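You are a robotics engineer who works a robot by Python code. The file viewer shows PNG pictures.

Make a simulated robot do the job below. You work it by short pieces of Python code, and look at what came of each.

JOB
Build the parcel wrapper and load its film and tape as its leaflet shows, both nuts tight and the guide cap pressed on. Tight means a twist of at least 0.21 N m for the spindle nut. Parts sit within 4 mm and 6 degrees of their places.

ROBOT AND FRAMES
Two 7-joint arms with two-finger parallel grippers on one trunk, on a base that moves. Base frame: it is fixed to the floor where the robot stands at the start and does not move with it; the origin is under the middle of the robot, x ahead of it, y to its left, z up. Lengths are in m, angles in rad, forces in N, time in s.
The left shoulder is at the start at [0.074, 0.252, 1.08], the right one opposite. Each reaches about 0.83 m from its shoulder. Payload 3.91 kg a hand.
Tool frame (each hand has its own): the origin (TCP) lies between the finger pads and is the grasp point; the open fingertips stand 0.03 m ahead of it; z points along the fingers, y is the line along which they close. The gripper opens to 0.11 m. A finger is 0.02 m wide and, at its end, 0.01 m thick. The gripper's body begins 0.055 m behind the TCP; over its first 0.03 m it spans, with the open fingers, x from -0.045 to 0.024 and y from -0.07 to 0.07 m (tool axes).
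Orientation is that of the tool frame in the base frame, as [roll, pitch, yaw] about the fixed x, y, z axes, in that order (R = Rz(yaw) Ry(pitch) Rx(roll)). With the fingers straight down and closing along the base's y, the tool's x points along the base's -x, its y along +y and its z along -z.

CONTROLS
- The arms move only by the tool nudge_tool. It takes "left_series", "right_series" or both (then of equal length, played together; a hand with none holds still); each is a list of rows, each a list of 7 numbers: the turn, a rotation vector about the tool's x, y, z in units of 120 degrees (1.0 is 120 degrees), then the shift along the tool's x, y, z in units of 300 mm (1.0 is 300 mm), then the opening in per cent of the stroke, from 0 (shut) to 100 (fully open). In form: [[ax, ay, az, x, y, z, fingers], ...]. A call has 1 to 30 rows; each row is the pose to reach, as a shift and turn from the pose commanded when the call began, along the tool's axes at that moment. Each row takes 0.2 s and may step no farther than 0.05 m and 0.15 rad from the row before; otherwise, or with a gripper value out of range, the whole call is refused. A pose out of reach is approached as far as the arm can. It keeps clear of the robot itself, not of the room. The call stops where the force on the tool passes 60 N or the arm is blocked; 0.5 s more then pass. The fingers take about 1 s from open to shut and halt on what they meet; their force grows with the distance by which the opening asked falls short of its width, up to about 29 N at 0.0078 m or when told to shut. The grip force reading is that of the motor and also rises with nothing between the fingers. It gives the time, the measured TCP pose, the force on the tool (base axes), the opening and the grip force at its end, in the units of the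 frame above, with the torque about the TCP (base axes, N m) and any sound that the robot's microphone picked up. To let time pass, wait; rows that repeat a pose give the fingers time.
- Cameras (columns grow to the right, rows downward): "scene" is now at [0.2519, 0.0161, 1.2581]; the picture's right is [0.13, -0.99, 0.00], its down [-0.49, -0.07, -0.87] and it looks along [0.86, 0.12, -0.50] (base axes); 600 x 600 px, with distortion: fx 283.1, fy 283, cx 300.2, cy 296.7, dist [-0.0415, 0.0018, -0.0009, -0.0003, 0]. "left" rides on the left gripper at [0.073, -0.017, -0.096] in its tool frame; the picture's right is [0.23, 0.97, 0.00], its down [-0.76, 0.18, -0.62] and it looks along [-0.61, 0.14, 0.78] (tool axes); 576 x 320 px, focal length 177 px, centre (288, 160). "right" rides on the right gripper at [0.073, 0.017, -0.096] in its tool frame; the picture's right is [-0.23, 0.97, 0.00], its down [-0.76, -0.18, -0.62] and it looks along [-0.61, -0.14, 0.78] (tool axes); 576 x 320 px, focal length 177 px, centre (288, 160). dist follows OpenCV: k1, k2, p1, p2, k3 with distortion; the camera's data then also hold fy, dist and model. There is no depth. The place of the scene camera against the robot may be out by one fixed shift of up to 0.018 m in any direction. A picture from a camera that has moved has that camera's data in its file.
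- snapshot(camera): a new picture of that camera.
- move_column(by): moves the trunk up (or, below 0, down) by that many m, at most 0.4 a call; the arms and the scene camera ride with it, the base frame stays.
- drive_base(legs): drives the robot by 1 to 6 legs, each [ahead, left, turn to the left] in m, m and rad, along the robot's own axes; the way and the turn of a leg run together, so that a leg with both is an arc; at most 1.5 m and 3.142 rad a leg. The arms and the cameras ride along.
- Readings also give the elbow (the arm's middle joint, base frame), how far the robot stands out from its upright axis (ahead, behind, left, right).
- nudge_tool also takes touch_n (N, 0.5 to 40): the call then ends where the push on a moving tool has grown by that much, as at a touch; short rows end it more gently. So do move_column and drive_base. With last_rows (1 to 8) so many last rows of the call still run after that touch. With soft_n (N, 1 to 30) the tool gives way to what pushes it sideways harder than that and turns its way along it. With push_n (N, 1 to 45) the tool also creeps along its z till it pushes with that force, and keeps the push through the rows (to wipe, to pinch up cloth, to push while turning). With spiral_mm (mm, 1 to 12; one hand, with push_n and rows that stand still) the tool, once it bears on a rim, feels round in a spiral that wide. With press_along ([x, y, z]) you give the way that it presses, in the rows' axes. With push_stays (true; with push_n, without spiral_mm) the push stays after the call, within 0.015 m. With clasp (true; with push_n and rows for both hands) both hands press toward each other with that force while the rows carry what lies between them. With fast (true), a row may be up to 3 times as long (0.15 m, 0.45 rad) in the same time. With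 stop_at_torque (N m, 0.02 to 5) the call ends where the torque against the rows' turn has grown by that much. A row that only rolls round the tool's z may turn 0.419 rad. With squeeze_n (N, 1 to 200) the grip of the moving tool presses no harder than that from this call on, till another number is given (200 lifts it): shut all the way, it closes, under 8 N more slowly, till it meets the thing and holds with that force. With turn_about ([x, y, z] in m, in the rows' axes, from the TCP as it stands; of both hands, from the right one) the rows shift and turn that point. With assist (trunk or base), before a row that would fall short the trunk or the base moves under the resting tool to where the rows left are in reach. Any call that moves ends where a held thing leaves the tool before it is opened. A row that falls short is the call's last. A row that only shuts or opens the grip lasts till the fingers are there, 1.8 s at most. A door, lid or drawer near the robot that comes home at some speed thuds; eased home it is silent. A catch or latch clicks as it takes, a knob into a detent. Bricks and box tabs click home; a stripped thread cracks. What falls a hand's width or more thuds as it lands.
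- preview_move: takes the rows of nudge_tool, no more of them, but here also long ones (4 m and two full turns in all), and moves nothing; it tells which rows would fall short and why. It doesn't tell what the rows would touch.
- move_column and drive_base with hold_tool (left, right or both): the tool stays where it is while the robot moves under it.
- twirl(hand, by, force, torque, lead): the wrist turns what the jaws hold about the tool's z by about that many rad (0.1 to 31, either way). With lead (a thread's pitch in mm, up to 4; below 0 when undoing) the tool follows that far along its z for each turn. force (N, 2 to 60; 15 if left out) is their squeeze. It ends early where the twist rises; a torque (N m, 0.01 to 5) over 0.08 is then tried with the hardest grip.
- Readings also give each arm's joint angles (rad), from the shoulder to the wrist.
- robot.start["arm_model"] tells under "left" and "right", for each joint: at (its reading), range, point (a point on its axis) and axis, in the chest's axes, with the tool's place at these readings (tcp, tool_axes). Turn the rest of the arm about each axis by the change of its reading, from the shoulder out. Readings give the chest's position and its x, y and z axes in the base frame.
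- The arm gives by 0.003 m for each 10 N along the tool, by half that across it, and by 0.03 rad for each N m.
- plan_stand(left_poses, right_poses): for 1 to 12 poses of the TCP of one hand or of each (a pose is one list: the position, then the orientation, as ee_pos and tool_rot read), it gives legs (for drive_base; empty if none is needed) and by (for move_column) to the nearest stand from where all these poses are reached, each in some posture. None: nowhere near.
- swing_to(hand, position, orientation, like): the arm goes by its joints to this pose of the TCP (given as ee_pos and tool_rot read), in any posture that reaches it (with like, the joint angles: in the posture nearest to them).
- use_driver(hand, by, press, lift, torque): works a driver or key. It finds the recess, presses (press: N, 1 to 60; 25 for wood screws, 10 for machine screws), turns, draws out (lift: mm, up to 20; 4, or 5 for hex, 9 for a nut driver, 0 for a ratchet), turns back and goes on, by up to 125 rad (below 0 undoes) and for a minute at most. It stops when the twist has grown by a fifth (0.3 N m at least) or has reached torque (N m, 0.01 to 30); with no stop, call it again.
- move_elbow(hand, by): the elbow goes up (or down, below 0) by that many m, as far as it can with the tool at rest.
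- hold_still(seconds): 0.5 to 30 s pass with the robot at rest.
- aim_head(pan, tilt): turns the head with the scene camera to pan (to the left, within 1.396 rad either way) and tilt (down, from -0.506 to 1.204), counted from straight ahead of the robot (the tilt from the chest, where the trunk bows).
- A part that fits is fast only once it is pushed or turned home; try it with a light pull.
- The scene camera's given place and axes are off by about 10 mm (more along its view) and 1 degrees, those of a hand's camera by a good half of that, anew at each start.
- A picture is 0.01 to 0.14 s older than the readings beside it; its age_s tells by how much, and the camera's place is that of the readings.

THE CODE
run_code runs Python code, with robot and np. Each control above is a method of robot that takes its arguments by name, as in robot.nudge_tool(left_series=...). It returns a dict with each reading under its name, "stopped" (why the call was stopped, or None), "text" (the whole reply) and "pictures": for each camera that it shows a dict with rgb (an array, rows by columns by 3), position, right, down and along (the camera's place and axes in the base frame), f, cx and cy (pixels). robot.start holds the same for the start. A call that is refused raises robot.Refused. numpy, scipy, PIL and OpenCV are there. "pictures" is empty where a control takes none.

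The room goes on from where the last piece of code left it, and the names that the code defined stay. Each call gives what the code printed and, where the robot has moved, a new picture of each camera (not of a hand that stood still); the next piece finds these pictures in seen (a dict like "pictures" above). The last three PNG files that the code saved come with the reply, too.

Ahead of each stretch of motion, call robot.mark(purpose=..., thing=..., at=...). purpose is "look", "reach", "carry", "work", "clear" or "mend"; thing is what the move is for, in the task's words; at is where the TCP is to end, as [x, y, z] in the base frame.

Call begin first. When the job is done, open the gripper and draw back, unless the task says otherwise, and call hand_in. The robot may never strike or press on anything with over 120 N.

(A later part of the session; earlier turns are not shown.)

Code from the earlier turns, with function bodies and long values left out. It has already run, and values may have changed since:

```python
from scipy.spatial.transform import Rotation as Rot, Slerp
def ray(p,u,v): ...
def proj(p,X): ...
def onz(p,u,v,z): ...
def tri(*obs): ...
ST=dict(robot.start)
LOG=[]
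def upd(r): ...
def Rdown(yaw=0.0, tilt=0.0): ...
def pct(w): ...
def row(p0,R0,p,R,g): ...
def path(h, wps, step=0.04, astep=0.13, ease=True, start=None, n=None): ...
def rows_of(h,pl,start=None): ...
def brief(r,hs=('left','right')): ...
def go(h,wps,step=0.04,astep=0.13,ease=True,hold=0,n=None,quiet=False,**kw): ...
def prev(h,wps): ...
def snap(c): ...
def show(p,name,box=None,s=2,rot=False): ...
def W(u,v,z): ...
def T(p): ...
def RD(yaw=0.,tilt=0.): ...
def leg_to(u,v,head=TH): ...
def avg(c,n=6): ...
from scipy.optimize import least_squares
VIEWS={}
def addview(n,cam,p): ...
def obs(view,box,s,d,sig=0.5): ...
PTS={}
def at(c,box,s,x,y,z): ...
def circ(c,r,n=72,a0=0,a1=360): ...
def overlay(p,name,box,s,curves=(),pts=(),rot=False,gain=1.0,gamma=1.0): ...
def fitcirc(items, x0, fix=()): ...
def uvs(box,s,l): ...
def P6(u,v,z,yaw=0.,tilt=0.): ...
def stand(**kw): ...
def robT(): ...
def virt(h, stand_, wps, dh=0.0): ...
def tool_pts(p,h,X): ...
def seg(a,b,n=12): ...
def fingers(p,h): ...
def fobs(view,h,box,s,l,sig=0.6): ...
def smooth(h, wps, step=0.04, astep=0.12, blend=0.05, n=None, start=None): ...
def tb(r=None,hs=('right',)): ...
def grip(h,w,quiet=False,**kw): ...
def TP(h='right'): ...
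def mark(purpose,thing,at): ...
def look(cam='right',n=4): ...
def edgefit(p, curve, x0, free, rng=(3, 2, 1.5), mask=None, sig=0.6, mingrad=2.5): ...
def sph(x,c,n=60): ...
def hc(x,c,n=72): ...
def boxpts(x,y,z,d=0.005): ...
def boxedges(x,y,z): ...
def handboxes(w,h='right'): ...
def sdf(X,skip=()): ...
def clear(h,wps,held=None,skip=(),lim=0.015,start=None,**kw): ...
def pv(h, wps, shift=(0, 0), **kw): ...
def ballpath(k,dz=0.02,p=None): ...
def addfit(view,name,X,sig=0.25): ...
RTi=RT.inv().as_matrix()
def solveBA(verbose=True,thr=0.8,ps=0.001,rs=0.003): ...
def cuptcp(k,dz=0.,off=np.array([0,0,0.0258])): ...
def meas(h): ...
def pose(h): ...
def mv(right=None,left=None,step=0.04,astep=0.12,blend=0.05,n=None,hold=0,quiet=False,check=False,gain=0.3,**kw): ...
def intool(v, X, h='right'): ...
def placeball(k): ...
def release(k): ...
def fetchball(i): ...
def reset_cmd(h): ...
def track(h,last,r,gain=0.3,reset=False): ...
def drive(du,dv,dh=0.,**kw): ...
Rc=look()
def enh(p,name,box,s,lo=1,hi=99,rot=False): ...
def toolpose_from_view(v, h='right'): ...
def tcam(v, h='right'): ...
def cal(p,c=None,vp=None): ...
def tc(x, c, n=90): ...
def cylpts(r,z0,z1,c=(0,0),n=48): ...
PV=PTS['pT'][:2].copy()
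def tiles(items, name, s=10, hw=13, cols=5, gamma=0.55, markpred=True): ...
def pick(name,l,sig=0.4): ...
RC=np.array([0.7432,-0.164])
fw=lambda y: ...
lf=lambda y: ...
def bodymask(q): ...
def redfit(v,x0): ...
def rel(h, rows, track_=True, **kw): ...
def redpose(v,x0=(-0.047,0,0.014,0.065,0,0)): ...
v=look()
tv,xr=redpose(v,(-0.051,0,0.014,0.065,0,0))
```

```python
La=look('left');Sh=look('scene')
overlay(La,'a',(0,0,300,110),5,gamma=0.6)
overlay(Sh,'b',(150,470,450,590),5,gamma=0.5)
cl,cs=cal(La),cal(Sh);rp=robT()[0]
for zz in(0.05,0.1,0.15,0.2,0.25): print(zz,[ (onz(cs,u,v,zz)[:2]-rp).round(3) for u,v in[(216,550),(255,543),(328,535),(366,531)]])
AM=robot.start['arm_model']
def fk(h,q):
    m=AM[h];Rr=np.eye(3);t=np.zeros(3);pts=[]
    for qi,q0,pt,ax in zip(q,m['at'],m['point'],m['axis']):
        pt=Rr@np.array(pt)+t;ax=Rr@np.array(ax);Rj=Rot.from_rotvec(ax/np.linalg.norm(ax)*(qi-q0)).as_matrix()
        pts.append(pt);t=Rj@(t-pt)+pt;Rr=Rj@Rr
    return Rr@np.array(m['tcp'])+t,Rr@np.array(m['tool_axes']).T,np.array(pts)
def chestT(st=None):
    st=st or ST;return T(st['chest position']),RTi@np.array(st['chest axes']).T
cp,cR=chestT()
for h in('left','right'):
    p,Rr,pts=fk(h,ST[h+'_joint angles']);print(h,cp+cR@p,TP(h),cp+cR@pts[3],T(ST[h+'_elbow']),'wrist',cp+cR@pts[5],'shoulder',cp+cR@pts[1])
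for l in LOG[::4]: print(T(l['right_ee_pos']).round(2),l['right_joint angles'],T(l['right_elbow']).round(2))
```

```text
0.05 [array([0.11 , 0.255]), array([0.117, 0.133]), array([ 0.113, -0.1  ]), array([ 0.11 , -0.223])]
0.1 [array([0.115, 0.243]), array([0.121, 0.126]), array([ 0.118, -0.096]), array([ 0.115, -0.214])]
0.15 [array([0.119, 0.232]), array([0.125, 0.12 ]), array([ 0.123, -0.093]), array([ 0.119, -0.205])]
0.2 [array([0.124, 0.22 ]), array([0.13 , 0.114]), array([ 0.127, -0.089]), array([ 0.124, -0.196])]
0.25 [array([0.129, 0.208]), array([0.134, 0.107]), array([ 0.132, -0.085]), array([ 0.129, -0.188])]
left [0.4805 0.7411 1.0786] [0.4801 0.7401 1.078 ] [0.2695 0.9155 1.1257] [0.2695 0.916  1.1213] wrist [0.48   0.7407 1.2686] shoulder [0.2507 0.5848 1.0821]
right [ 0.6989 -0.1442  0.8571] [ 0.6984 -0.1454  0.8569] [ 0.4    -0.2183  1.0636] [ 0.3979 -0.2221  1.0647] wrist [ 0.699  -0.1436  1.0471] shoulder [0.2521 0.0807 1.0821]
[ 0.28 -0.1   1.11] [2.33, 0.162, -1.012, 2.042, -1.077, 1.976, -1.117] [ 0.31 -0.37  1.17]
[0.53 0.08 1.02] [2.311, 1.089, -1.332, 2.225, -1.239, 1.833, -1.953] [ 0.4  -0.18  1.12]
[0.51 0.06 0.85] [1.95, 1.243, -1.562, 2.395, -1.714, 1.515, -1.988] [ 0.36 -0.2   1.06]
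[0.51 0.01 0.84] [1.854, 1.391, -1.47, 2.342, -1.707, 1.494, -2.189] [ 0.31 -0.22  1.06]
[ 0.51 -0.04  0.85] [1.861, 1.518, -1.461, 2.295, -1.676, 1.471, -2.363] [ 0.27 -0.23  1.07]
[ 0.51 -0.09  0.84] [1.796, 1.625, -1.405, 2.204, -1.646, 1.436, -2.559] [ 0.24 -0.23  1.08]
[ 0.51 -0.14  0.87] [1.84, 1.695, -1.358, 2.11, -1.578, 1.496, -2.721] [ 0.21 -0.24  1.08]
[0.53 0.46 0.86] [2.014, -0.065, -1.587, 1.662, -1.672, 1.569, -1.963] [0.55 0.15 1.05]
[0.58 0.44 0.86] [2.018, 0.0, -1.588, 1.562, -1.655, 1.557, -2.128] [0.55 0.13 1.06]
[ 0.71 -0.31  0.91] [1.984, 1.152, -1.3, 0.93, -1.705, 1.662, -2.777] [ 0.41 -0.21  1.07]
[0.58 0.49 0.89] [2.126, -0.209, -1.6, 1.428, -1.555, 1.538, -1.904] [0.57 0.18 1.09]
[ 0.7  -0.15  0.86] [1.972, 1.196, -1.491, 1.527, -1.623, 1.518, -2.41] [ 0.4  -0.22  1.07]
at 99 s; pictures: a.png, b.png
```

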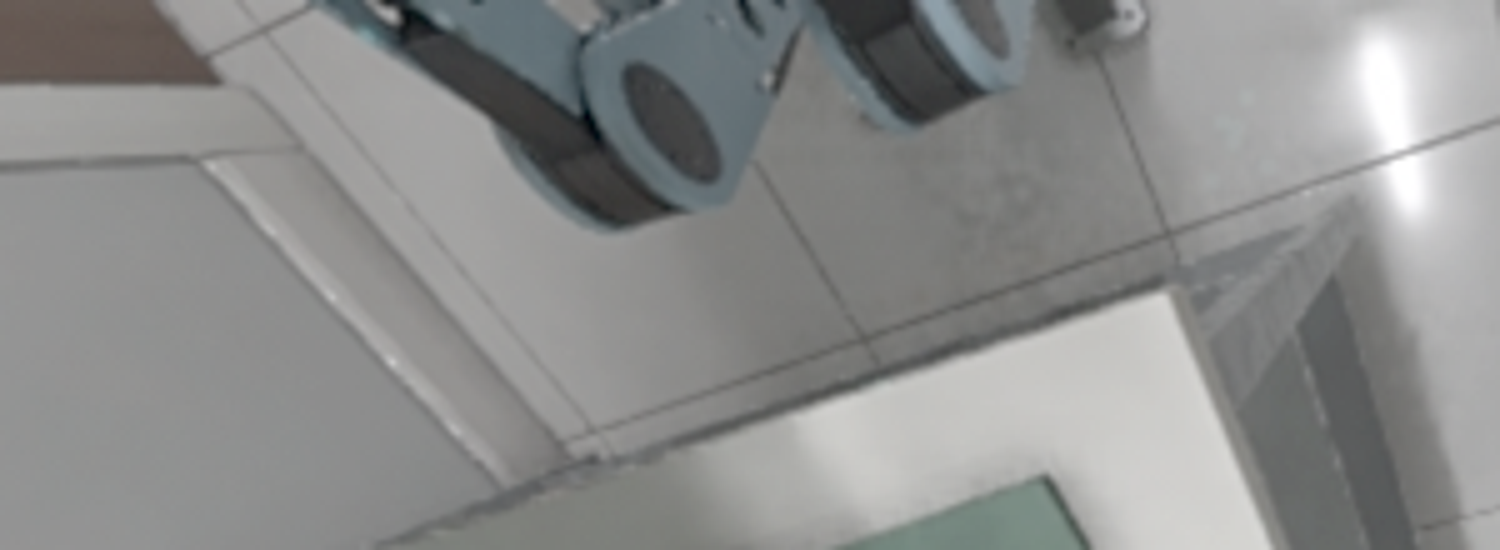

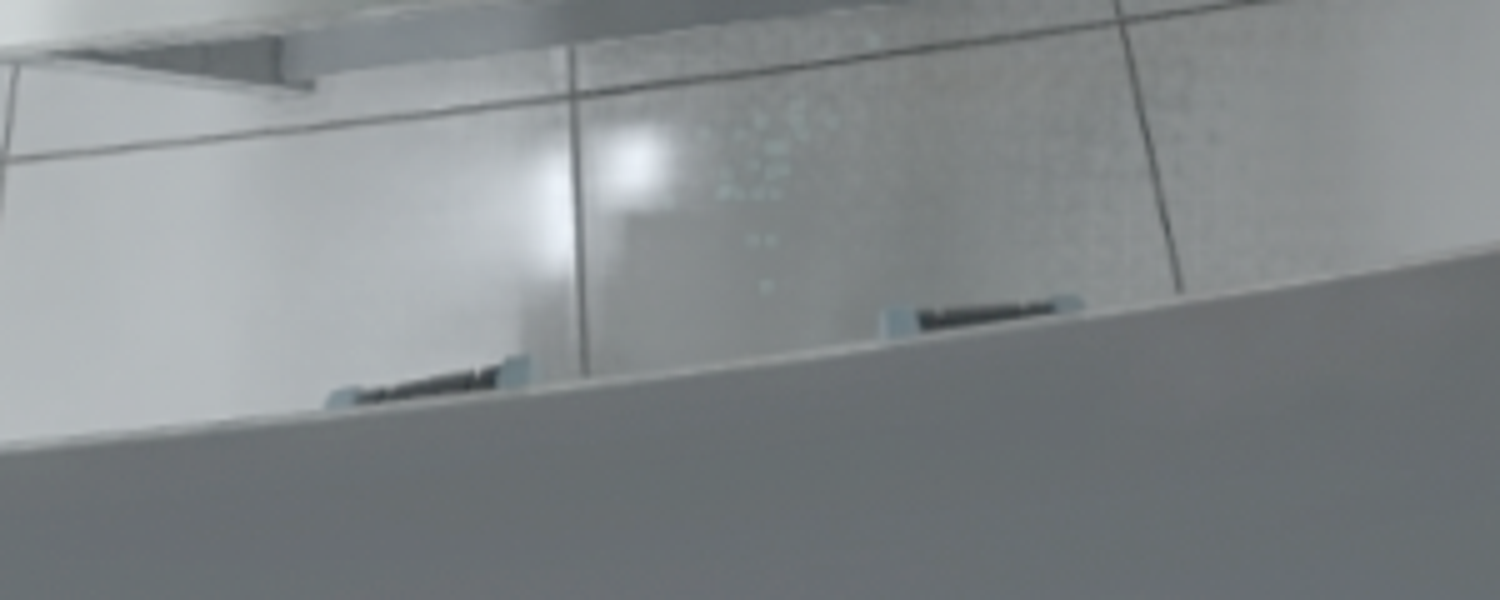

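```python
print('wheel',(onz(cl,226,4,0.05)[:2]-rp),(onz(cl,215,9,0.0)[:2]-rp))
for zz in (0.4,0.5,0.6): print('knee',zz,onz(cl,123,46,zz)[:2]-rp,onz(cl,182,26,zz)[:2]-rp,onz(cs,216,550,zz)[:2]-rp,onz(cs,366,531,zz)[:2]-rp)
RC=np.array([0.7436,-0.1642])
def armgeo(h,st,wr):
    u,v,hd=st;s=1 if h=='left' else -1
    sh=np.array([u,v,1.082])+Rot.from_euler('z',hd).apply([0.074,s*0.252,0]);d=wr-sh;D=np.linalg.norm(d);a,b=0.334,0.3087
    if D>a+b: return D,None,None
    x=(a*a-b*b+D*D)/(2*D);r=np.sqrt(a*a-x*x);o=np.cross([0,0,s],d);o/=np.linalg.norm(o);el=sh+d/D*x+o*r
    e=Rot.from_euler('z',-hd).apply(el-sh);return D,el,np.degrees(np.arctan2(-s*e[1],e[0]))
print('check',armgeo('right',(0.177,0.329,0),np.array([0.58,0.488,1.076])),armgeo('right',(0.144,0.353,0),np.array([0.623,0.515,1.046])),armgeo('right',(0.144,0.353,0),np.array([0.576,0.539,1.046])))
res=[]
for u in(0.19,0.21,0.23):
  for v in np.arange(0.08,0.27,0.02):
    for hd in(0,-0.15,-0.3,-0.45):
      if u+0.16*np.cos(hd)-0.16*np.sin(hd)>0.415: continue
      for ph in(90,100,110,120,130):
        n=np.array([np.cos(np.radians(ph)),np.sin(np.radians(ph)),0]);C=np.array([*RC,0.855])
        for ll,lr in[(0.3,0.3)]:
            wl=C+n*(0.07+0.19*np.sin(ll))+[0,0,0.19*np.cos(ll)];wr=C-n*(0.07+0.19*np.sin(lr))+[0,0,0.19*np.cos(lr)]
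            Dl,el,al=armgeo('left',(u,v,hd),wl);Dr,er,ar=armgeo('right',(u,v,hd),wr)
            if el is None or er is None: continue
            m=min((0.625-Dl),(0.625-Dr),(er[1]+0.345),(17-al)*0.006)
            res.append((round(m,3),u,round(v,2),hd,ph,round(Dl,3),round(al),round(Dr,3),round(er[1],3)))
res.sort(reverse=True)
for x in res[:14]: print(x)
print([x for x in res if x[3]==0][:3]);print([x for x in res if x[3]==-0.15][:3])
```

```text
wheel [0.0986 0.1563] [0.0957 0.0813]
knee 0.4 [ 0.1466 -0.1814] [0.1517 0.0668] [0.1432 0.1731] [ 0.1433 -0.1607]
knee 0.5 [ 0.1571 -0.1019] [0.1616 0.1142] [0.1528 0.1497] [ 0.1528 -0.1428]
knee 0.6 [ 0.1677 -0.0223] [0.1714 0.1616] [0.1623 0.1262] [ 0.1624 -0.1249]
check (np.float64(0.5264959638971604), array([0.5689, 0.1795, 1.0788]), np.float64(17.875019045750392)) (np.float64(0.5802732115133354), array([0.5289, 0.2215, 1.0631]), np.float64(21.1793515569172)) (np.float64(0.5668368371939143), array([0.5232, 0.2353, 1.0631]), np.float64(23.754821920051096))
(np.float64(0.027), 0.21, np.float64(0.18), -0.3, 100, np.float64(0.574), 7, np.float64(0.598), np.float64(-0.301))
(np.float64(0.026), 0.21, np.float64(0.16), -0.3, 100, np.float64(0.558), 3, np.float64(0.591), np.float64(-0.319))
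(np.float64(0.025), 0.19, np.float64(0.18), -0.3, 90, np.float64(0.6), 9, np.float64(0.597), np.float64(-0.303))
(np.float64(0.024), 0.21, np.float64(0.2), -0.3, 90, np.float64(0.601), 13, np.float64(0.585), np.float64(-0.304))
(np.float64(0.023), 0.19, np.float64(0.16), -0.3, 90, np.float64(0.585), 5, np.float64(0.59), np.float64(-0.322))
(np.float64(0.022), 0.21, np.float64(0.18), -0.3, 90, np.float64(0.586), 8, np.float64(0.578), np.float64(-0.323))
(np.float64(0.021), 0.21, np.float64(0.14), -0.3, 110, np.float64(0.534), 0, np.float64(0.604), np.float64(-0.312))
(np.float64(0.021), 0.21, np.float64(0.12), -0.15, 130, np.float64(0.548), 12, np.float64(0.593), np.float64(-0.324))
(np.float64(0.021), 0.19, np.float64(0.14), -0.3, 100, np.float64(0.557), 0, np.float64(0.604), np.float64(-0.314))
(np.float64(0.02), 0.21, np.float64(0.2), -0.3, 100, np.float64(0.589), 12, np.float64(0.605), np.float64(-0.281))
(np.float64(0.02), 0.19, np.float64(0.12), -0.15, 120, np.float64(0.563), 11, np.float64(0.598), np.float64(-0.325))
(np.float64(0.017), 0.19, np.float64(0.08), -0.15, 130, np.float64(0.531), 5, np.float64(0.606), np.float64(-0.328))
(np.float64(0.016), 0.21, np.float64(0.12), -0.3, 110, np.float64(0.519), -4, np.float64(0.599), np.float64(-0.329))
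(np.float64(0.016), 0.19, np.float64(0.1), -0.15, 130, np.float64(0.545), 9, np.float64(0.609), np.float64(-0.314))
[(np.float64(-0.021), 0.19, np.float64(0.08), 0, 130, np.float64(0.566), 18, np.float64(0.57), np.float64(-0.366)), (np.float64(-0.024), 0.21, np.float64(0.1), 0, 130, np.float64(0.567), 21, np.float64(0.553), np.float64(-0.369)), (np.float64(-0.026), 0.19, np.float64(0.1), 0, 120, np.float64(0.584), 21, np.float64(0.558), np.float64(-0.371))]
[(np.float64(0.021), 0.21, np.float64(0.12), -0.15, 130, np.float64(0.548), 12, np.float64(0.593), np.float64(-0.324)), (np.float64(0.02), 0.19, np.float64(0.12), -0.15, 120, np.float64(0.563), 11, np.float64(0.598), np.float64(-0.325)), (np.float64(0.017), 0.19, np.float64(0.08), -0.15, 130, np.float64(0.531), 5, np.float64(0.606), np.float64(-0.328))]
at 99 s; pictures: none, as the robot has not moved
```

```python
c1,c2=cal(VIEWS['S1']),cal(VIEWS['S2']);c3=cal(Sh)
TR=tri((c1,262+1370/8,135+55/8),(c2,340+1469/7,48+55/7),(c3,548.5,61.5));TL=tri((c1,262+62/8,135+80/8),(c2,340+42/7,48+33/7),(c3,338.5,59))
BRl=onz(cal(Rc),326+505/6,40+645/6,0.803);print(TR,TL,BRl)
def clasp_poses(C,ph,zb,gap=0.,ll=0.2,lr=0.3,w=0.06,zc=0.015):
    # C: plate centre, zb: underside height; returns TCP poses (table frame pos, base Rot)
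    n=np.array([np.cos(ph),np.sin(ph),0]);e=np.sqrt(0.065**2-(w/2)**2)+gap;C3=np.array([*C,zb])
    Rl=RD(ph-np.pi,ll);Rr=RD(ph-np.pi,-lr)
    return (C3+e*n-T(Rl.apply([-0.01,0,zc])),Rl),(C3-e*n-T(Rr.apply([0.01,0,zc])),Rr)
def wrist(p,Rr): return np.array(p)-0.19*T(Rr.apply([0,0,1]))
res=[]
for u in(0.19,0.205,0.22):
  for v in np.arange(0.08,0.27,0.01):
    for hd in(-0.1,-0.15,-0.2,-0.25,-0.3):
      if u+0.16*np.cos(hd)-0.16*np.sin(hd)>0.41: continue
      for ph in(105,110,115,120,125):
        Lp,Rp=clasp_poses(RC,np.radians(ph),0.835);wl,wr=wrist(*Lp),wrist(*Rp)
        Dl,el,al=armgeo('left',(u,v,hd),wl);Dr,er,ar=armgeo('right',(u,v,hd),wr)
        if el is None or er is None: continue
        q7=np.degrees(np.radians(ph)-np.pi-np.arctan2(*(wl-el)[1::-1]))
        m=min((0.625-Dl),(0.63-Dr),(er[1]+0.345),(17-al)*0.006,(q7-6)*0.003)
        res.append((round(m,3),u,round(float(v),2),hd,ph,round(Dl,3),round(al),round(Dr,3),round(er[1],3),round(q7)))
res.sort(reverse=True)
for x in res[:10]: print([float(y) for y in x])
```

```text
(array([ 1.0241, -0.2443,  1.0618]), [array([ 0. , -0.2]), array([-0.8,  0.1]), array([0.7, 0.2])]) (array([1.0128, 0.1807, 1.0641]), [array([-0. , -0.3]), array([-0.1,  0.1]), array([0. , 0.3])]) [ 0.8668 -0.243   0.803 ]
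[0.027, 0.205, 0.13, -0.2, 120.0, 0.566, 12.0, 0.6, -0.318, 20.0]
[0.026, 0.205, 0.13, -0.25, 115.0, 0.556, 6.0, 0.604, -0.316, 16.0]
[0.025, 0.205, 0.12, -0.2, 125.0, 0.557, 10.0, 0.605, -0.313, 27.0]
[0.024, 0.205, 0.11, -0.2, 125.0, 0.55, 8.0, 0.603, -0.321, 27.0]
[0.023, 0.205, 0.14, -0.25, 115.0, 0.564, 8.0, 0.607, -0.307, 15.0]
[0.022, 0.205, 0.13, -0.2, 125.0, 0.565, 12.0, 0.608, -0.305, 26.0]
[0.022, 0.205, 0.11, -0.25, 120.0, 0.539, 3.0, 0.608, -0.318, 24.0]
[0.022, 0.19, 0.11, -0.15, 125.0, 0.572, 13.0, 0.606, -0.318, 22.0]
[0.022, 0.19, 0.1, -0.2, 120.0, 0.554, 6.0, 0.608, -0.323, 19.0]
[0.021, 0.22, 0.13, -0.2, 125.0, 0.556, 12.0, 0.593, -0.324, 29.0]
at 99 s; pictures: none, as the robot has not moved
```

```python
_sdf=sdf
def sdf(X,skip=()):
    o=_sdf(X,skip);o['leaflet']=np.where((X[:,1]<0.19)&(X[:,1]>-0.255)&(X[:,2]<1.08),0.86*(0.862+0.58*(X[:,2]-0.8)-X[:,0]),1).min();return o
def xfer(p,Rr,fr,to):
    # pose given for stand fr -> same pose relative to the robot at stand to
    G=Rot.from_euler('z',to[2]-fr[2]);return G.apply(np.array(p)-[fr[0],fr[1],0])+[to[0],to[1],0],G*Rr
def cur(): p,h=robT();return (p[0],p[1],h)
SA=(0.205,0.135,-0.2);SB=(0.18,0.34,0.0);PH=np.radians(120)
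Lp,Rp=clasp_poses(RC,PH,0.835+0.12,gap=0.012);Lq,Rq=xfer(*Lp,SA,cur()),xfer(*Rp,SA,cur());print(Lq[0],Rq[0])
p=TP()
wr=[((p[0]-0.003,p[1],0.93),RD(-0.4)),((0.76,-0.02,0.97),RD(-0.7,-0.15),0.06),(Rq[0],Rq[1],0.06)]
wl=[((0.56,0.52,1.07),RD(-0.6,0.05),0.08),((0.65,0.30,1.02),RD(-0.8,0.15),0.06),(Lq[0],Lq[1],0.06)]
clear('right',wr,lim=0.03);clear('left',wl,lim=0.03)
mv(right=wr,left=wl,check='only')
def pv2(seq):
    # seq: list of (stand,(Lpose,Rpose)) previewed as long rows from the present pose
    rl=[];rr=[]
    for st,(Lp,Rp) in seq:
        a=xfer(*Lp,st,cur());b=xfer(*Rp,st,cur());rl.append(row(*pose('left'),W(*a[0]),a[1],55));rr.append(row(*pose('right'),W(*b[0]),b[1],55))
    print(robot.preview_move(left_series=rl,right_series=rr)['text'])
seq=[(cur(),((np.array(wl[0][0]),wl[0][1]),(np.array(wr[0][0]),wr[0][1]))),(cur(),((np.array(wl[1][0]),wl[1][1]),(np.array(wr[1][0]),wr[1][1]))),(SA,(Lp,Rp)),(SA,clasp_poses(RC,PH,0.835,0.012)),(SA,clasp_poses(RC,PH,0.835,-0.005)),(SA,clasp_poses(RC,PH,0.90,-0.005))]
CM=xfer([*PV,0],RD(),SB,SA)[0][:2];print('mid',CM)
for ph2 in(np.radians(120),np.radians(135)):
  pv2(seq+[(SA,clasp_poses([0.70,-0.02],PH,0.97,-0.005)),(SB,clasp_poses(PV,ph2,0.995,-0.005)),(SB,clasp_poses(PV,ph2,0.886,-0.005)),(SB,clasp_poses(PV,ph2,0.886,0.02)),(SB,clasp_poses(PV,ph2,0.98,0.03))])
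for C_,z_ in[(RC,0.835),(RC,0.9),([0.72,-0.09],0.94),([0.70,-0.02],0.97),(CM,0.995)]:
    a,b=clasp_poses(C_,PH,z_);print(armgeo('right',SA,wrist(*b)),armgeo('left',SA,wrist(*a)))
```

```text
[0.7108 0.2068 0.9677] [0.8213 0.0828 0.9664]
clearance {'red': (0.001, 'tip-1', array([ 0.698, -0.145,  0.864]))}
clearance {}
16 left hand would fall short: row 9, 10, 11, 12, 13, 14, 15, 16 (row 9: joint 2 at its end (1 is at the shoulder); short by 0.011 m and 0.017 rad; another posture of the arm reaches the last pose; with assist the robot looks for a place from which the rows are in reach)
mid [0.6261 0.2006]
left hand would fall short: row 2, 3, 4, 5, 6, 7, 8 (row 2: joint 2 at its end (1 is at the shoulder); short by 0.145 m and 0.122 rad; another posture of the arm reaches the last pose; with assist the robot looks for a place from which the rows are in reach)
left hand would fall short: row 2, 3, 4, 5, 6, 7, 8, 10, 11 (row 2: joint 2 at its end (1 is at the shoulder); short by 0.145 m and 0.122 rad; the last pose is in reach with the trunk moved by -0.05 m; with assist the robot looks for a place from which the rows are in reach)
(np.float64(0.6011118600241802), array([ 0.5024, -0.3142,  1.0537]), np.float64(-22.835234397803355)) (np.float64(0.5700388524725626), array([0.6319, 0.2319, 1.0568]), np.float64(12.52273201105254))
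(np.float64(0.5987704146233906), array([ 0.5018, -0.3172,  1.0877]), np.float64(-23.31990766102326)) (np.float64(0.5682603254650737), array([0.6332, 0.2329, 1.0909]), np.float64(12.26943837848688))
(np.float64(0.563639358213529), array([ 0.4996, -0.3185,  1.1087]), np.float64(-23.718547145629202)) (np.float64(0.49988769365643904), array([0.6554, 0.3111, 1.1123]), np.float64(-1.7305209426853068))
(np.float64(0.542517656415723), array([ 0.5092, -0.3009,  1.1247]), np.float64(-20.269339759080182)) (np.float64(0.44166685517907384), array([0.658 , 0.3796, 1.1291]), np.float64(-13.590739235481832))
(np.float64(0.5215579744788729), array([ 0.5521, -0.1818,  1.1381]), np.float64(1.8237026202053574)) (np.float64(0.27854111967228956), array([0.558 , 0.5994, 1.1497]), np.float64(-56.68069594406316))
at 99 s; pictures: scene
```

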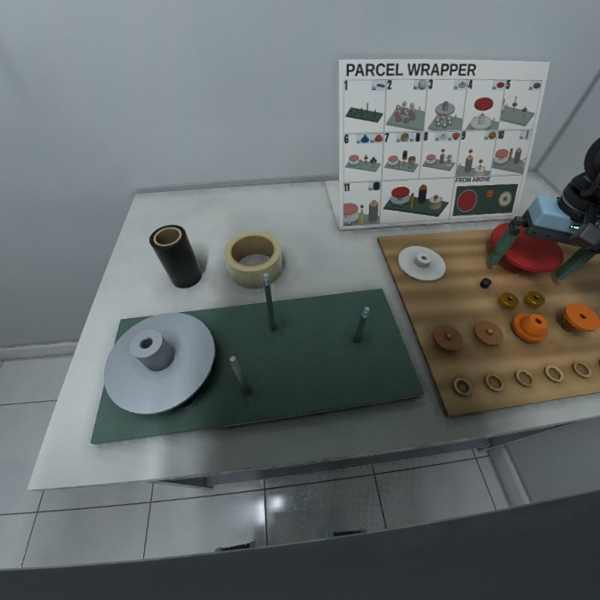

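```python
ql=np.array(ST['left_joint angles']);qr=np.array(ST['right_joint angles']);print(ql,qr)
print(fk('left',qr)[0],fk('right',qr)[0]);print(fk('left',qr)[1],fk('right',qr)[1])
RNG=np.array(AM['left']['range'])
def ik(h,p,Rr,q0,elz=None,st=None):
    cp,cR=chestT(st);Rt=RTi@Rr.as_matrix()
    def f(q):
        a,B,pts=fk(h,q);e=cp+cR@pts[3];wv=cp+cR@pts[5];sh=cp+cR@pts[1]
        return np.concatenate([(cp+cR@a-p)*100,Rot.from_matrix(cR@B@Rt.T).as_rotvec()*20,[(e[2]-((wv[2]+sh[2])/2 if elz is None else elz))*3],(q-q0)*0.01])
    s=least_squares(f,np.clip(q0,RNG[:,0]+.01,RNG[:,1]-.01),bounds=(RNG[:,0],RNG[:,1]));return s.x,s.cost
q1,c_=ik('left',Lq[0],Lq[1],np.array([2.1,0,-1.6,1.2,-1.55,1.5,-2.5]));print(q1,c_)
def jpath(h,qa,qb,n=9):
    cp,cR=chestT()
    for t in np.linspace(0,1,n):
        a,B,pts=fk(h,qa+(qb-qa)*t);print(round(t,2),'tcp',(cp+cR@a).round(3),'zdir',(cR@B[:,2]).round(2),'elbow',(cp+cR@pts[3]).round(2),'wrist',(cp+cR@pts[5]).round(2))
jpath('left',ql,q1)
```

```text
[ 0.705  1.649  0.48   2.238 -1.079  2.007 -2.852] [ 1.969  1.201 -1.485  1.541 -1.623  1.524 -2.396]
[0.5181 0.4781 0.0368] [ 0.5183 -0.4782  0.0368]
[[-0.7874 -0.3402  0.514 ]
 [-0.3952  0.9186  0.0027]
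 [-0.4731 -0.201  -0.8577]] [[-0.7875  0.3404  0.5138]
 [ 0.3953  0.9185 -0.0026]
 [-0.4728  0.2011 -0.8579]]
[ 2.213  -0.1041 -1.4807  1.1955 -1.5946  1.5024 -2.6812] 3.6355597732646453e-06
0.0 tcp [0.481 0.741 1.079] zdir [ 0.  0. -1.] elbow [0.27 0.92 1.13] wrist [0.48 0.74 1.27]
0.12 tcp [0.524 0.743 1.044] zdir [ 0.04 -0.28 -0.96] elbow [0.29 0.92 1.05] wrist [0.52 0.8  1.23]
0.25 tcp [0.579 0.715 1.009] zdir [ 0.03 -0.49 -0.87] elbow [0.34 0.9  1.  ] wrist [0.57 0.81 1.17]
0.38 tcp [0.636 0.654 0.983] zdir [-0.02 -0.62 -0.78] elbow [0.4  0.86 0.96] wrist [0.64 0.77 1.13]
0.5 tcp [0.683 0.565 0.971] zdir [-0.1  -0.67 -0.74] elbow [0.46 0.81 0.95] wrist [0.7  0.69 1.11]
0.62 tcp [0.711 0.46  0.969] zdir [-0.16 -0.63 -0.76] elbow [0.52 0.74 0.97] wrist [0.74 0.58 1.11]
0.75 tcp [0.717 0.357 0.971] zdir [-0.17 -0.52 -0.84] elbow [0.57 0.67 1.01] wrist [0.75 0.45 1.13]
0.88 tcp [0.712 0.27  0.969] zdir [-0.08 -0.35 -0.94] elbow [0.58 0.6  1.06] wrist [0.73 0.34 1.15]
1.0 tcp [0.711 0.207 0.968] zdir [ 0.13 -0.15 -0.98] elbow [0.58 0.52 1.12] wrist [0.69 0.23 1.15]
at 99 s; pictures: none, as the robot has not moved
```

```python
Lp,Rp=clasp_poses(RC,PH,0.835+0.17,gap=0.014);Lq,Rq=xfer(*Lp,SA,cur()),xfer(*Rp,SA,cur())
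q1,c_=ik('left',Lq[0],Lq[1],q1);print(q1,c_)
cp,cR=chestT();best={}
for t in np.linspace(0,1,40):
    a,B,pts=fk('left',ql+(q1-ql)*t);X=np.vstack([boxpts(*b) for b in handboxes(0.11,'left').values()])
    for k,d in sdf(cp+(a+X@B.T)@cR.T).items(): best[k]=min(best.get(k,9),d)
print({k:round(d,3) for k,d in best.items() if d<0.1})
mark('reach','red platter (left hand, for a two-handed hold)',clasp_poses(RC,PH,0.835)[0][0])
r=upd(robot.swing_to(hand='left',position=[float(x) for x in W(*Lq[0])],orientation=[float(x) for x in Lq[1].as_euler('xyz')],like=[float(x) for x in q1]));reset_cmd('left');tb(r,('left','right'));print(ST['left_joint angles'])
p=TP()
wr=[((p[0]-0.003,p[1],0.94),RD(-0.4)),((0.78,-0.04,1.0),RD(-0.7,-0.2),0.06),(Rq[0],Rq[1],0.06)]
mv(right=wr,left=[(Lq[0],Lq[1],0.06)],check='only')
```

```text
[ 2.2849 -0.1171 -1.4184  1.1521 -1.5509  1.5792 -2.7033] 9.701983992661632e-07
{'filmsp': np.float64(0.081), 'filmroll': np.float64(0.028), 'taperoll': np.float64(0.096)}
t=104.0 stop=None
 left T[0.7104 0.209  1.0175] rv[-0.086 -0.183 -0.84 ] F[ 1.9 -0.3  1.2] M[0.01 0.01 0.  ] w 0.1101 ff 0.2 elbow[0.57 0.52 1.14] q7 -2.704
 right T[ 0.6984 -0.1454  0.8569] rv[-0.001  0.    -0.4  ] F[ 0.9 -0.8  0.2] M[-0.06  0.03  0.01] w 0.1098 ff 0.1 elbow[ 0.4  -0.22  1.06] q7 -2.396
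[2.29, -0.115, -1.415, 1.152, -1.546, 1.585, -2.704]
10 every row is in reach
at 104 s; pictures: scene, left
```

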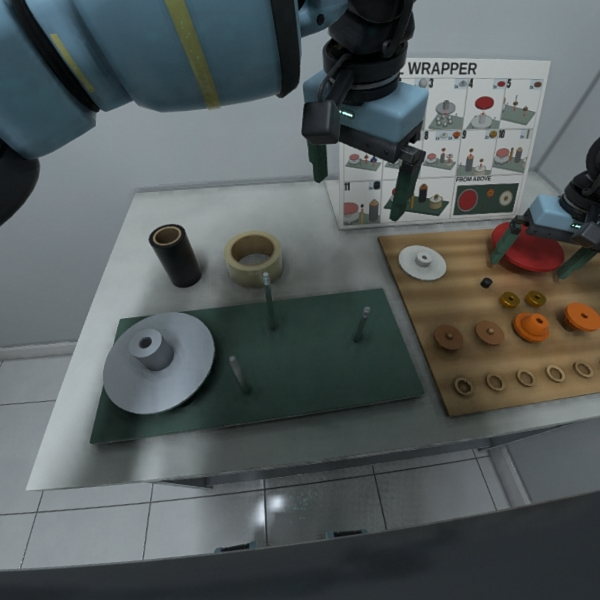

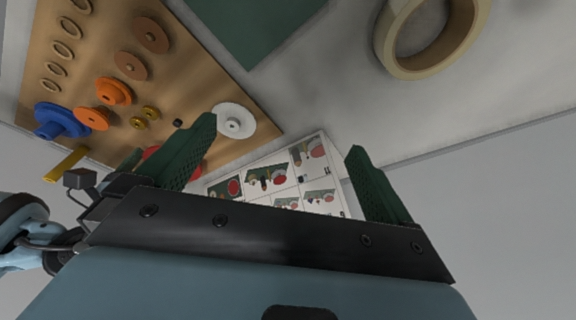

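```python
Lb=look('left')
seq=[(cur(),(Lq,(np.array(wr[0][0]),wr[0][1]))),(cur(),(Lq,(np.array(wr[1][0]),wr[1][1]))),(SA,(Lp,Rp)),(SA,clasp_poses(RC,PH,0.835,0.014)),(SA,clasp_poses(RC,PH,0.835,-0.005)),(SA,clasp_poses(RC,PH,0.90,-0.005))]
for ph2 in(np.radians(120),np.radians(135)):
  for sb in(SB,(0.16,0.42,0)):
    print(ph2,sb,end=' ');pv2(seq+[(SA,clasp_poses([0.70,-0.02],PH,0.97,-0.005)),(sb,clasp_poses(PV,ph2,0.995,-0.005)),(sb,clasp_poses(PV,ph2,0.886,-0.005)),(sb,clasp_poses(PV,ph2,0.886,0.02)),(sb,clasp_poses(PV,ph2,0.98,0.03))])
mark('reach','red platter (right hand, for a two-handed hold)',clasp_poses(RC,PH,0.835)[1][0])
mv(right=wr,left=[(Lq[0],Lq[1],0.06)],check=True)
print(ST['stands out'],xfer(T(ST['right_elbow']),RD(),cur(),SA)[0])
```

```text
2.0943951023931953 (0.18, 0.34, 0.0) every row is in reach
2.0943951023931953 (0.16, 0.42, 0) every row is in reach
2.356194490192345 (0.18, 0.34, 0.0) left hand would fall short: row 9, 10, 11 (row 9: joint 4 at its end (1 is at the shoulder); short by 0.025 m and 0.0 rad; the last pose is in reach with the trunk moved by -0.05 m; with assist the robot looks for a place from which the rows are in reach)
2.356194490192345 (0.16, 0.42, 0) every row is in reach
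t=106.8 stop=None
 right T[0.8228 0.0814 1.0162] rv[ 0.126  0.282 -0.836] F[-0.5 -0.1  0.3] M[-0.01 -0.04  0.  ] w 0.0605 ff 0.1 elbow[ 0.56 -0.02  1.13] q7 -1.915
 left T[0.7091 0.2078 1.0171] rv[-0.081 -0.19  -0.84 ] F[ 0.4 -0.3  0.1] M[-0.01 -0.01 -0.03] w 0.06 ff 0.1 elbow[0.57 0.52 1.14] q7 -2.698
[0.737, 0.307, 0.313, 0.419] [ 0.512  -0.2874  1.1315]
at 107 s; pictures: scene, right, left
```

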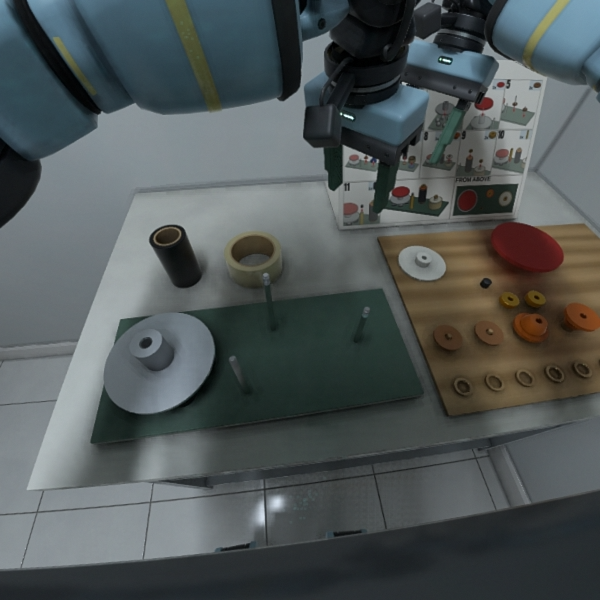

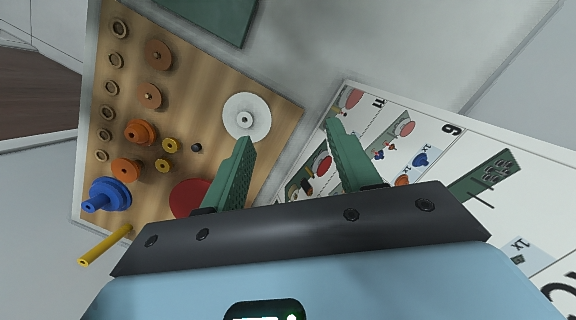

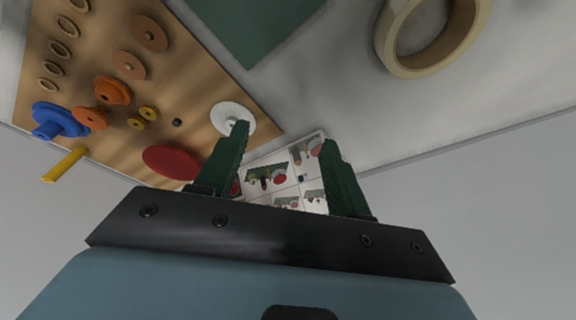

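```python
c0=cur();drive(SA[0]-c0[0],SA[1]-c0[1],SA[2]-c0[2]);print(ST['stands out'])
Lp,Rp=clasp_poses(RC,PH,0.835+0.045,gap=0.012)
wl=[(Lp[0],Lp[1])];wr=[(Rp[0],Rp[1])]
clear('right',wr,lim=0.04);clear('left',wl,lim=0.04)
mv(right=wr,left=wl,check=True,step=0.03)
Ri=look();Li=look('left');print(Ri['name'],Li['name'])
overlay(Ri,'a',(0,0,576,260),2.6,curves=[circ([*RC,0.843],0.065,120)],pts=list(PTS.values()),gamma=0.6)
overlay(Li,'b',(0,0,576,260),2.6,curves=[circ([*RC,0.843],0.065,120)],pts=list(PTS.values()),gamma=0.6)
```

```text
t=109.9 stop=stopped in leg 1: the robot was blocked (the scanner: something stands in the base's way); the commanded pose is now the measured one
 right T[0.8222 0.0295 1.0145] rv[ 0.13   0.283 -0.866] F[-0.6 -0.   0.1] M[ 0.01 -0.01 -0.01] w 0.0605 ff 0.1 elbow[ 0.56 -0.07  1.13] q7 -1.915
 left T[0.7112 0.1586 1.0174] rv[-0.082 -0.189 -0.872] F[-0.6 -0.7 -0.2] M[ 0.01 -0.02  0.02] w 0.06 ff 0.1 elbow[0.59 0.47 1.14] q7 -2.698
robot (array([0.1855, 0.3014]), -0.027700000000000002)
[0.737, 0.307, 0.313, 0.42]
clearance {'red': (0.0223, 'tip-1', array([ 0.785, -0.237,  0.891]))}
clearance {'red': (0.0225, 'tip-1', array([ 0.702, -0.093,  0.893]))}
Traceback (most recent call last):
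  File "code63", line 6, in <module>
    mv(right=wr,left=wl,check=True,step=0.03)
    ~~^^^^^^^^^^^^^^^^^^^^^^^^^^^^^^^^^^^^^^^
  File "code32", line 19, in mv
    if 'every row is in reach' not in t: raise RuntimeError(t)
                                         ^^^^^^^^^^^^^^^^^^^^^
RuntimeError: left hand would fall short: row 2, 3, 4, 5, 6, 7, 8, 9, 10, 11 (row 2: the arm would meet the robot's body; short by 0.01 m and 0.0 rad; no clear posture reaches the last pose from here; it does with the base 0.0 m ahead and -0.2 to the left; with assist the robot looks for a place from which the rows are in reach)
right hand would fall short: row 10, 11 (row 10: the arm is stretched; short by 0.018 m and 0.017 rad; the last pose is in reach with the trunk moved by -0.1 m; with assist the robot looks for a place from which the rows are in reach)
at 110 s; pictures: scene, right, left
```

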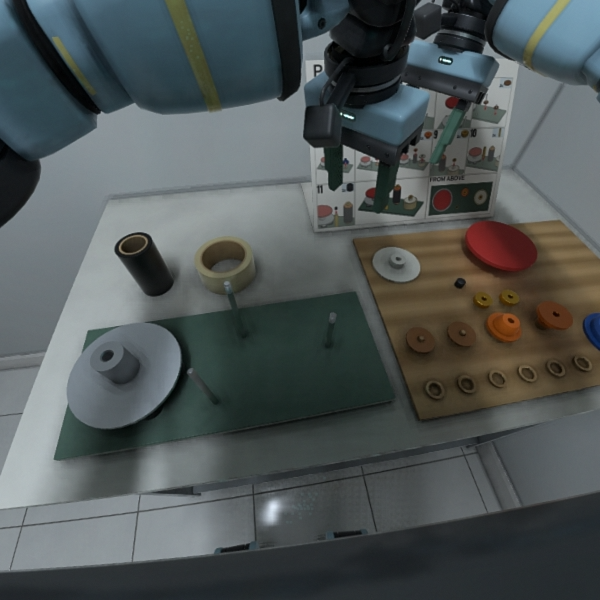

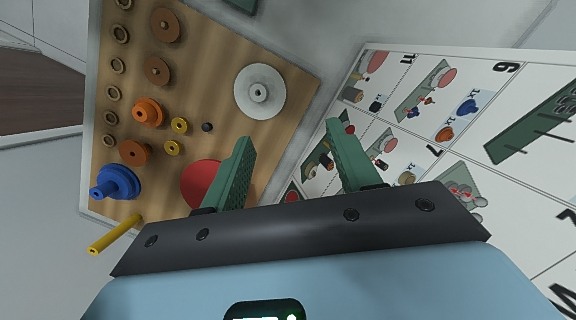

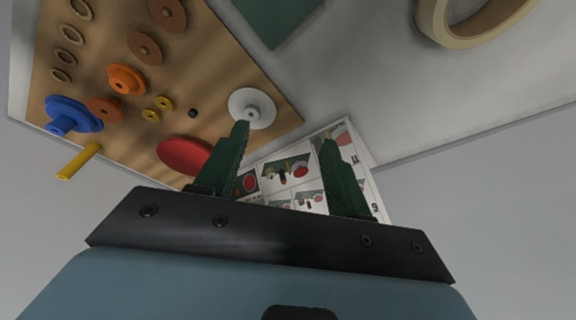

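```python
res=[]
for hd in(-0.05,-0.1,-0.15,-0.2,-0.25,-0.3):
  u=0.1855+0.25*(1-np.cos(hd))-0.27*(abs(np.sin(hd))-0.028)-0.012
  for v in np.arange(0.0,0.2,0.01):
      for ph in(105,110,115,120,125,130):
       for ll,lr in[(0.2,0.3),(0.3,0.2),(0.35,0.15),(0.4,0.1)]:
        Lp,Rp=clasp_poses(RC,np.radians(ph),0.835,ll=ll,lr=lr);wl,wr=wrist(*Lp),wrist(*Rp)
        Dl,el,al=armgeo('left',(u,v,hd),wl);Dr,er,ar=armgeo('right',(u,v,hd),wr)
        if el is None or er is None: continue
        q7=np.degrees(np.radians(ph)-np.pi-np.arctan2(*(wl-el)[1::-1]))
        m=min((0.63-Dl),(0.635-Dr),(er[1]+0.345),(17-al)*0.006,(q7-5)*0.003)
        res.append((round(m,3),round(u,3),round(float(v),2),hd,ph,ll,lr,round(Dl,3),round(al),round(Dr,3),round(er[1],3),round(q7)))
res.sort(reverse=True)
for x in res[:14]: print([float(y) for y in x])
print(ST['right_elbow'],armgeo('right',cur(),wrist(TP(),pose('right')[1])),T(ST['right_elbow']))
```

```text
[0.032, 0.155, 0.1, -0.1, 130.0, 0.4, 0.1, 0.562, 11.0, 0.603, -0.307, 25.0]
[0.031, 0.155, 0.09, -0.1, 130.0, 0.4, 0.1, 0.555, 9.0, 0.601, -0.314, 26.0]
[0.029, 0.155, 0.1, -0.1, 125.0, 0.35, 0.15, 0.573, 12.0, 0.604, -0.312, 17.0]
[0.028, 0.155, 0.11, -0.1, 125.0, 0.4, 0.1, 0.571, 12.0, 0.598, -0.31, 18.0]
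[0.028, 0.155, 0.1, -0.1, 125.0, 0.4, 0.1, 0.564, 10.0, 0.597, -0.317, 19.0]
[0.027, 0.155, 0.08, -0.1, 130.0, 0.35, 0.15, 0.557, 9.0, 0.608, -0.314, 25.0]
[0.026, 0.155, 0.09, -0.1, 130.0, 0.35, 0.15, 0.564, 11.0, 0.609, -0.308, 24.0]
[0.026, 0.155, 0.09, -0.1, 125.0, 0.35, 0.15, 0.566, 10.0, 0.603, -0.319, 18.0]
[0.025, 0.155, 0.09, -0.1, 125.0, 0.3, 0.2, 0.575, 12.0, 0.61, -0.313, 16.0]
[0.025, 0.155, 0.08, -0.1, 130.0, 0.4, 0.1, 0.548, 8.0, 0.6, -0.32, 27.0]
[0.025, 0.155, 0.08, -0.1, 125.0, 0.3, 0.2, 0.568, 10.0, 0.608, -0.32, 17.0]
[0.025, 0.155, 0.07, -0.1, 130.0, 0.35, 0.15, 0.55, 7.0, 0.607, -0.32, 25.0]
[0.024, 0.155, 0.1, -0.1, 130.0, 0.35, 0.15, 0.571, 13.0, 0.61, -0.301, 24.0]
[0.023, 0.144, 0.07, -0.15, 120.0, 0.4, 0.1, 0.544, 0.0, 0.612, -0.314, 13.0]
[0.5571, 0.0873, 1.1323] (np.float64(0.6198680852816583), array([ 0.56  , -0.0688,  1.1414]), np.float64(-19.113779283465295)) [ 0.56   -0.066   1.1323]
at 110 s; pictures: none, as the robot has not moved
```

```python
SA=(0.155,0.10,-0.1);PH=np.radians(125);LL,LR=0.35,0.15
c0=cur();r=drive(SA[0]-c0[0],SA[1]-c0[1],SA[2]-c0[2]);print(ST['stands out'],cur())
def cps(C,zb,gap=0.,ph=None): return clasp_poses(C,PH if ph is None else ph,zb,gap,LL,LR,zc=0.016)
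SB=(0.165,0.36,0.0)
Lp,Rp=cps(RC,0.835+0.04,0.012)
clear('right',[Rp],lim=0.04);clear('left',[Lp],lim=0.04)
mv(right=[Rp],left=[Lp],check='only')
c0=cur();pv2([(c0,cps(RC,0.875,0.012)),(c0,cps(RC,0.835,0.012)),(c0,cps(RC,0.835,-0.005)),(c0,cps(RC,0.9,-0.005)),(c0,cps([0.69,-0.02],0.97,-0.005)),(SB,cps(PV,0.995,-0.005)),(SB,cps(PV,0.886,-0.005)),(SB,cps(PV,0.886,0.02)),(SB,cps(PV,0.98,0.03))])
```

```text
t=112.5 stop=None
 right T[ 0.7679 -0.2176  1.0157] rv[ 0.139  0.281 -0.939] F[-0.2 -0.5  0.6] M[-0.05 -0.03  0.01] w 0.0605 ff 0.1 elbow[ 0.5  -0.29  1.13] q7 -1.915
 left T[ 0.668  -0.0815  1.0179] rv[-0.091 -0.19  -0.947] F[-0.6  0.4 -0.3] M[-0.03  0.04  0.  ] w 0.06 ff 0.1 elbow[0.57 0.24 1.14] q7 -2.698
robot (array([0.1585, 0.1022]), -0.10769999999999999)
[0.737, 0.307, 0.313, 0.419] (np.float64(0.15848004178496972), np.float64(0.10219244764577391), -0.10769999999999999)
clearance {'red': (0.0186, 'tip-1', array([ 0.791, -0.231,  0.889]))}
clearance {'red': (0.0186, 'tip-1', array([ 0.695, -0.095,  0.887]))}
5 every row is in reach
every row is in reach
at 112 s; pictures: scene, right, left
```

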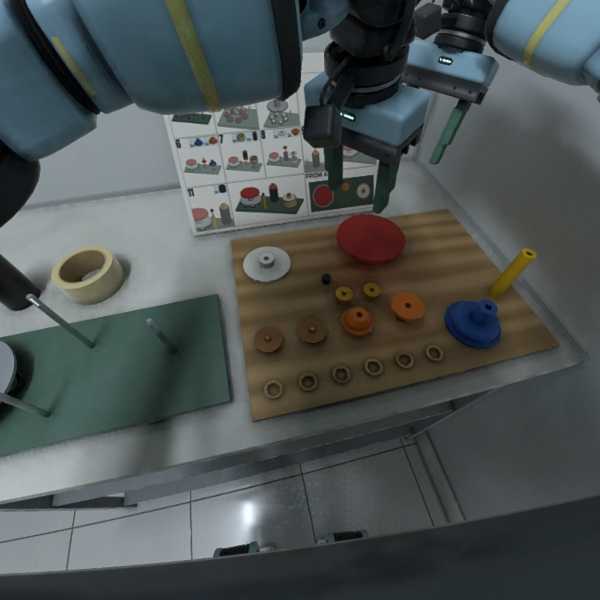

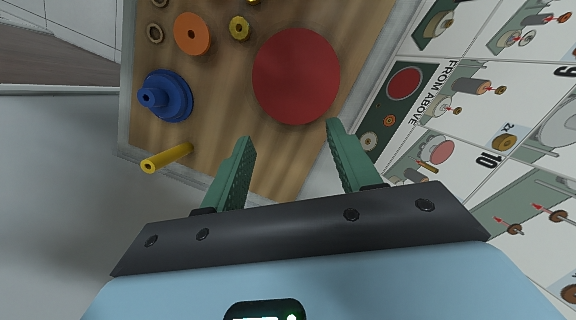

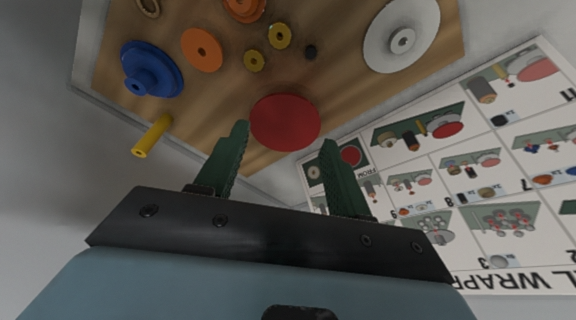

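```python
Rj=look();Lj=look('left')
for v in(Rj,Lj): print(v['name'],edgefit(v,hc,[*RC,0.843,0.065],[0,1],rng=(3,2,1.5))[:3])
mv(right=[Rp],left=[Lp],check=True,step=0.03)
Ri=look();Li=look('left');print(Ri['name'],Li['name'],ST['stands out'])
overlay(Ri,'a',(0,0,576,260),2.6,curves=[circ([*RC,0.843],0.065,120)],pts=list(PTS.values()),gamma=0.6)
overlay(Li,'b',(0,0,576,260),2.6,curves=[circ([*RC,0.843],0.065,120)],pts=list(PTS.values()),gamma=0.6)
overlay(Rj,'c',(330,0,576,260),5,gamma=0.8,rot=True)
```

```text
R51 (array([ 0.743 , -0.1649,  0.843 ,  0.065 ]), 0.1128260942612519, 72)
L52 (array([ 0.7439, -0.1654,  0.843 ,  0.065 ]), 0.16914695315446387, 66)
t=114.1 stop=None
 right T[ 0.7911 -0.2307  0.8895] rv[ 0.074  0.139 -0.958] F[-0.1 -0.1  0.1] M[0.02 0.03 0.01] w 0.0605 ff 0.0 elbow[ 0.5  -0.3   1.07] q7 -1.929
 left T[ 0.6951 -0.096   0.8854] rv[-0.169 -0.322 -0.948] F[ 0.1 -0.5 -0.4] M[ 0.01 -0.02  0.01] w 0.06 ff 0.0 elbow[0.58 0.25 1.06] q7 -2.674
R53 L54 [0.739, 0.307, 0.311, 0.424]
at 114 s; pictures: scene, right, left, a.png, b.png, c.png
```

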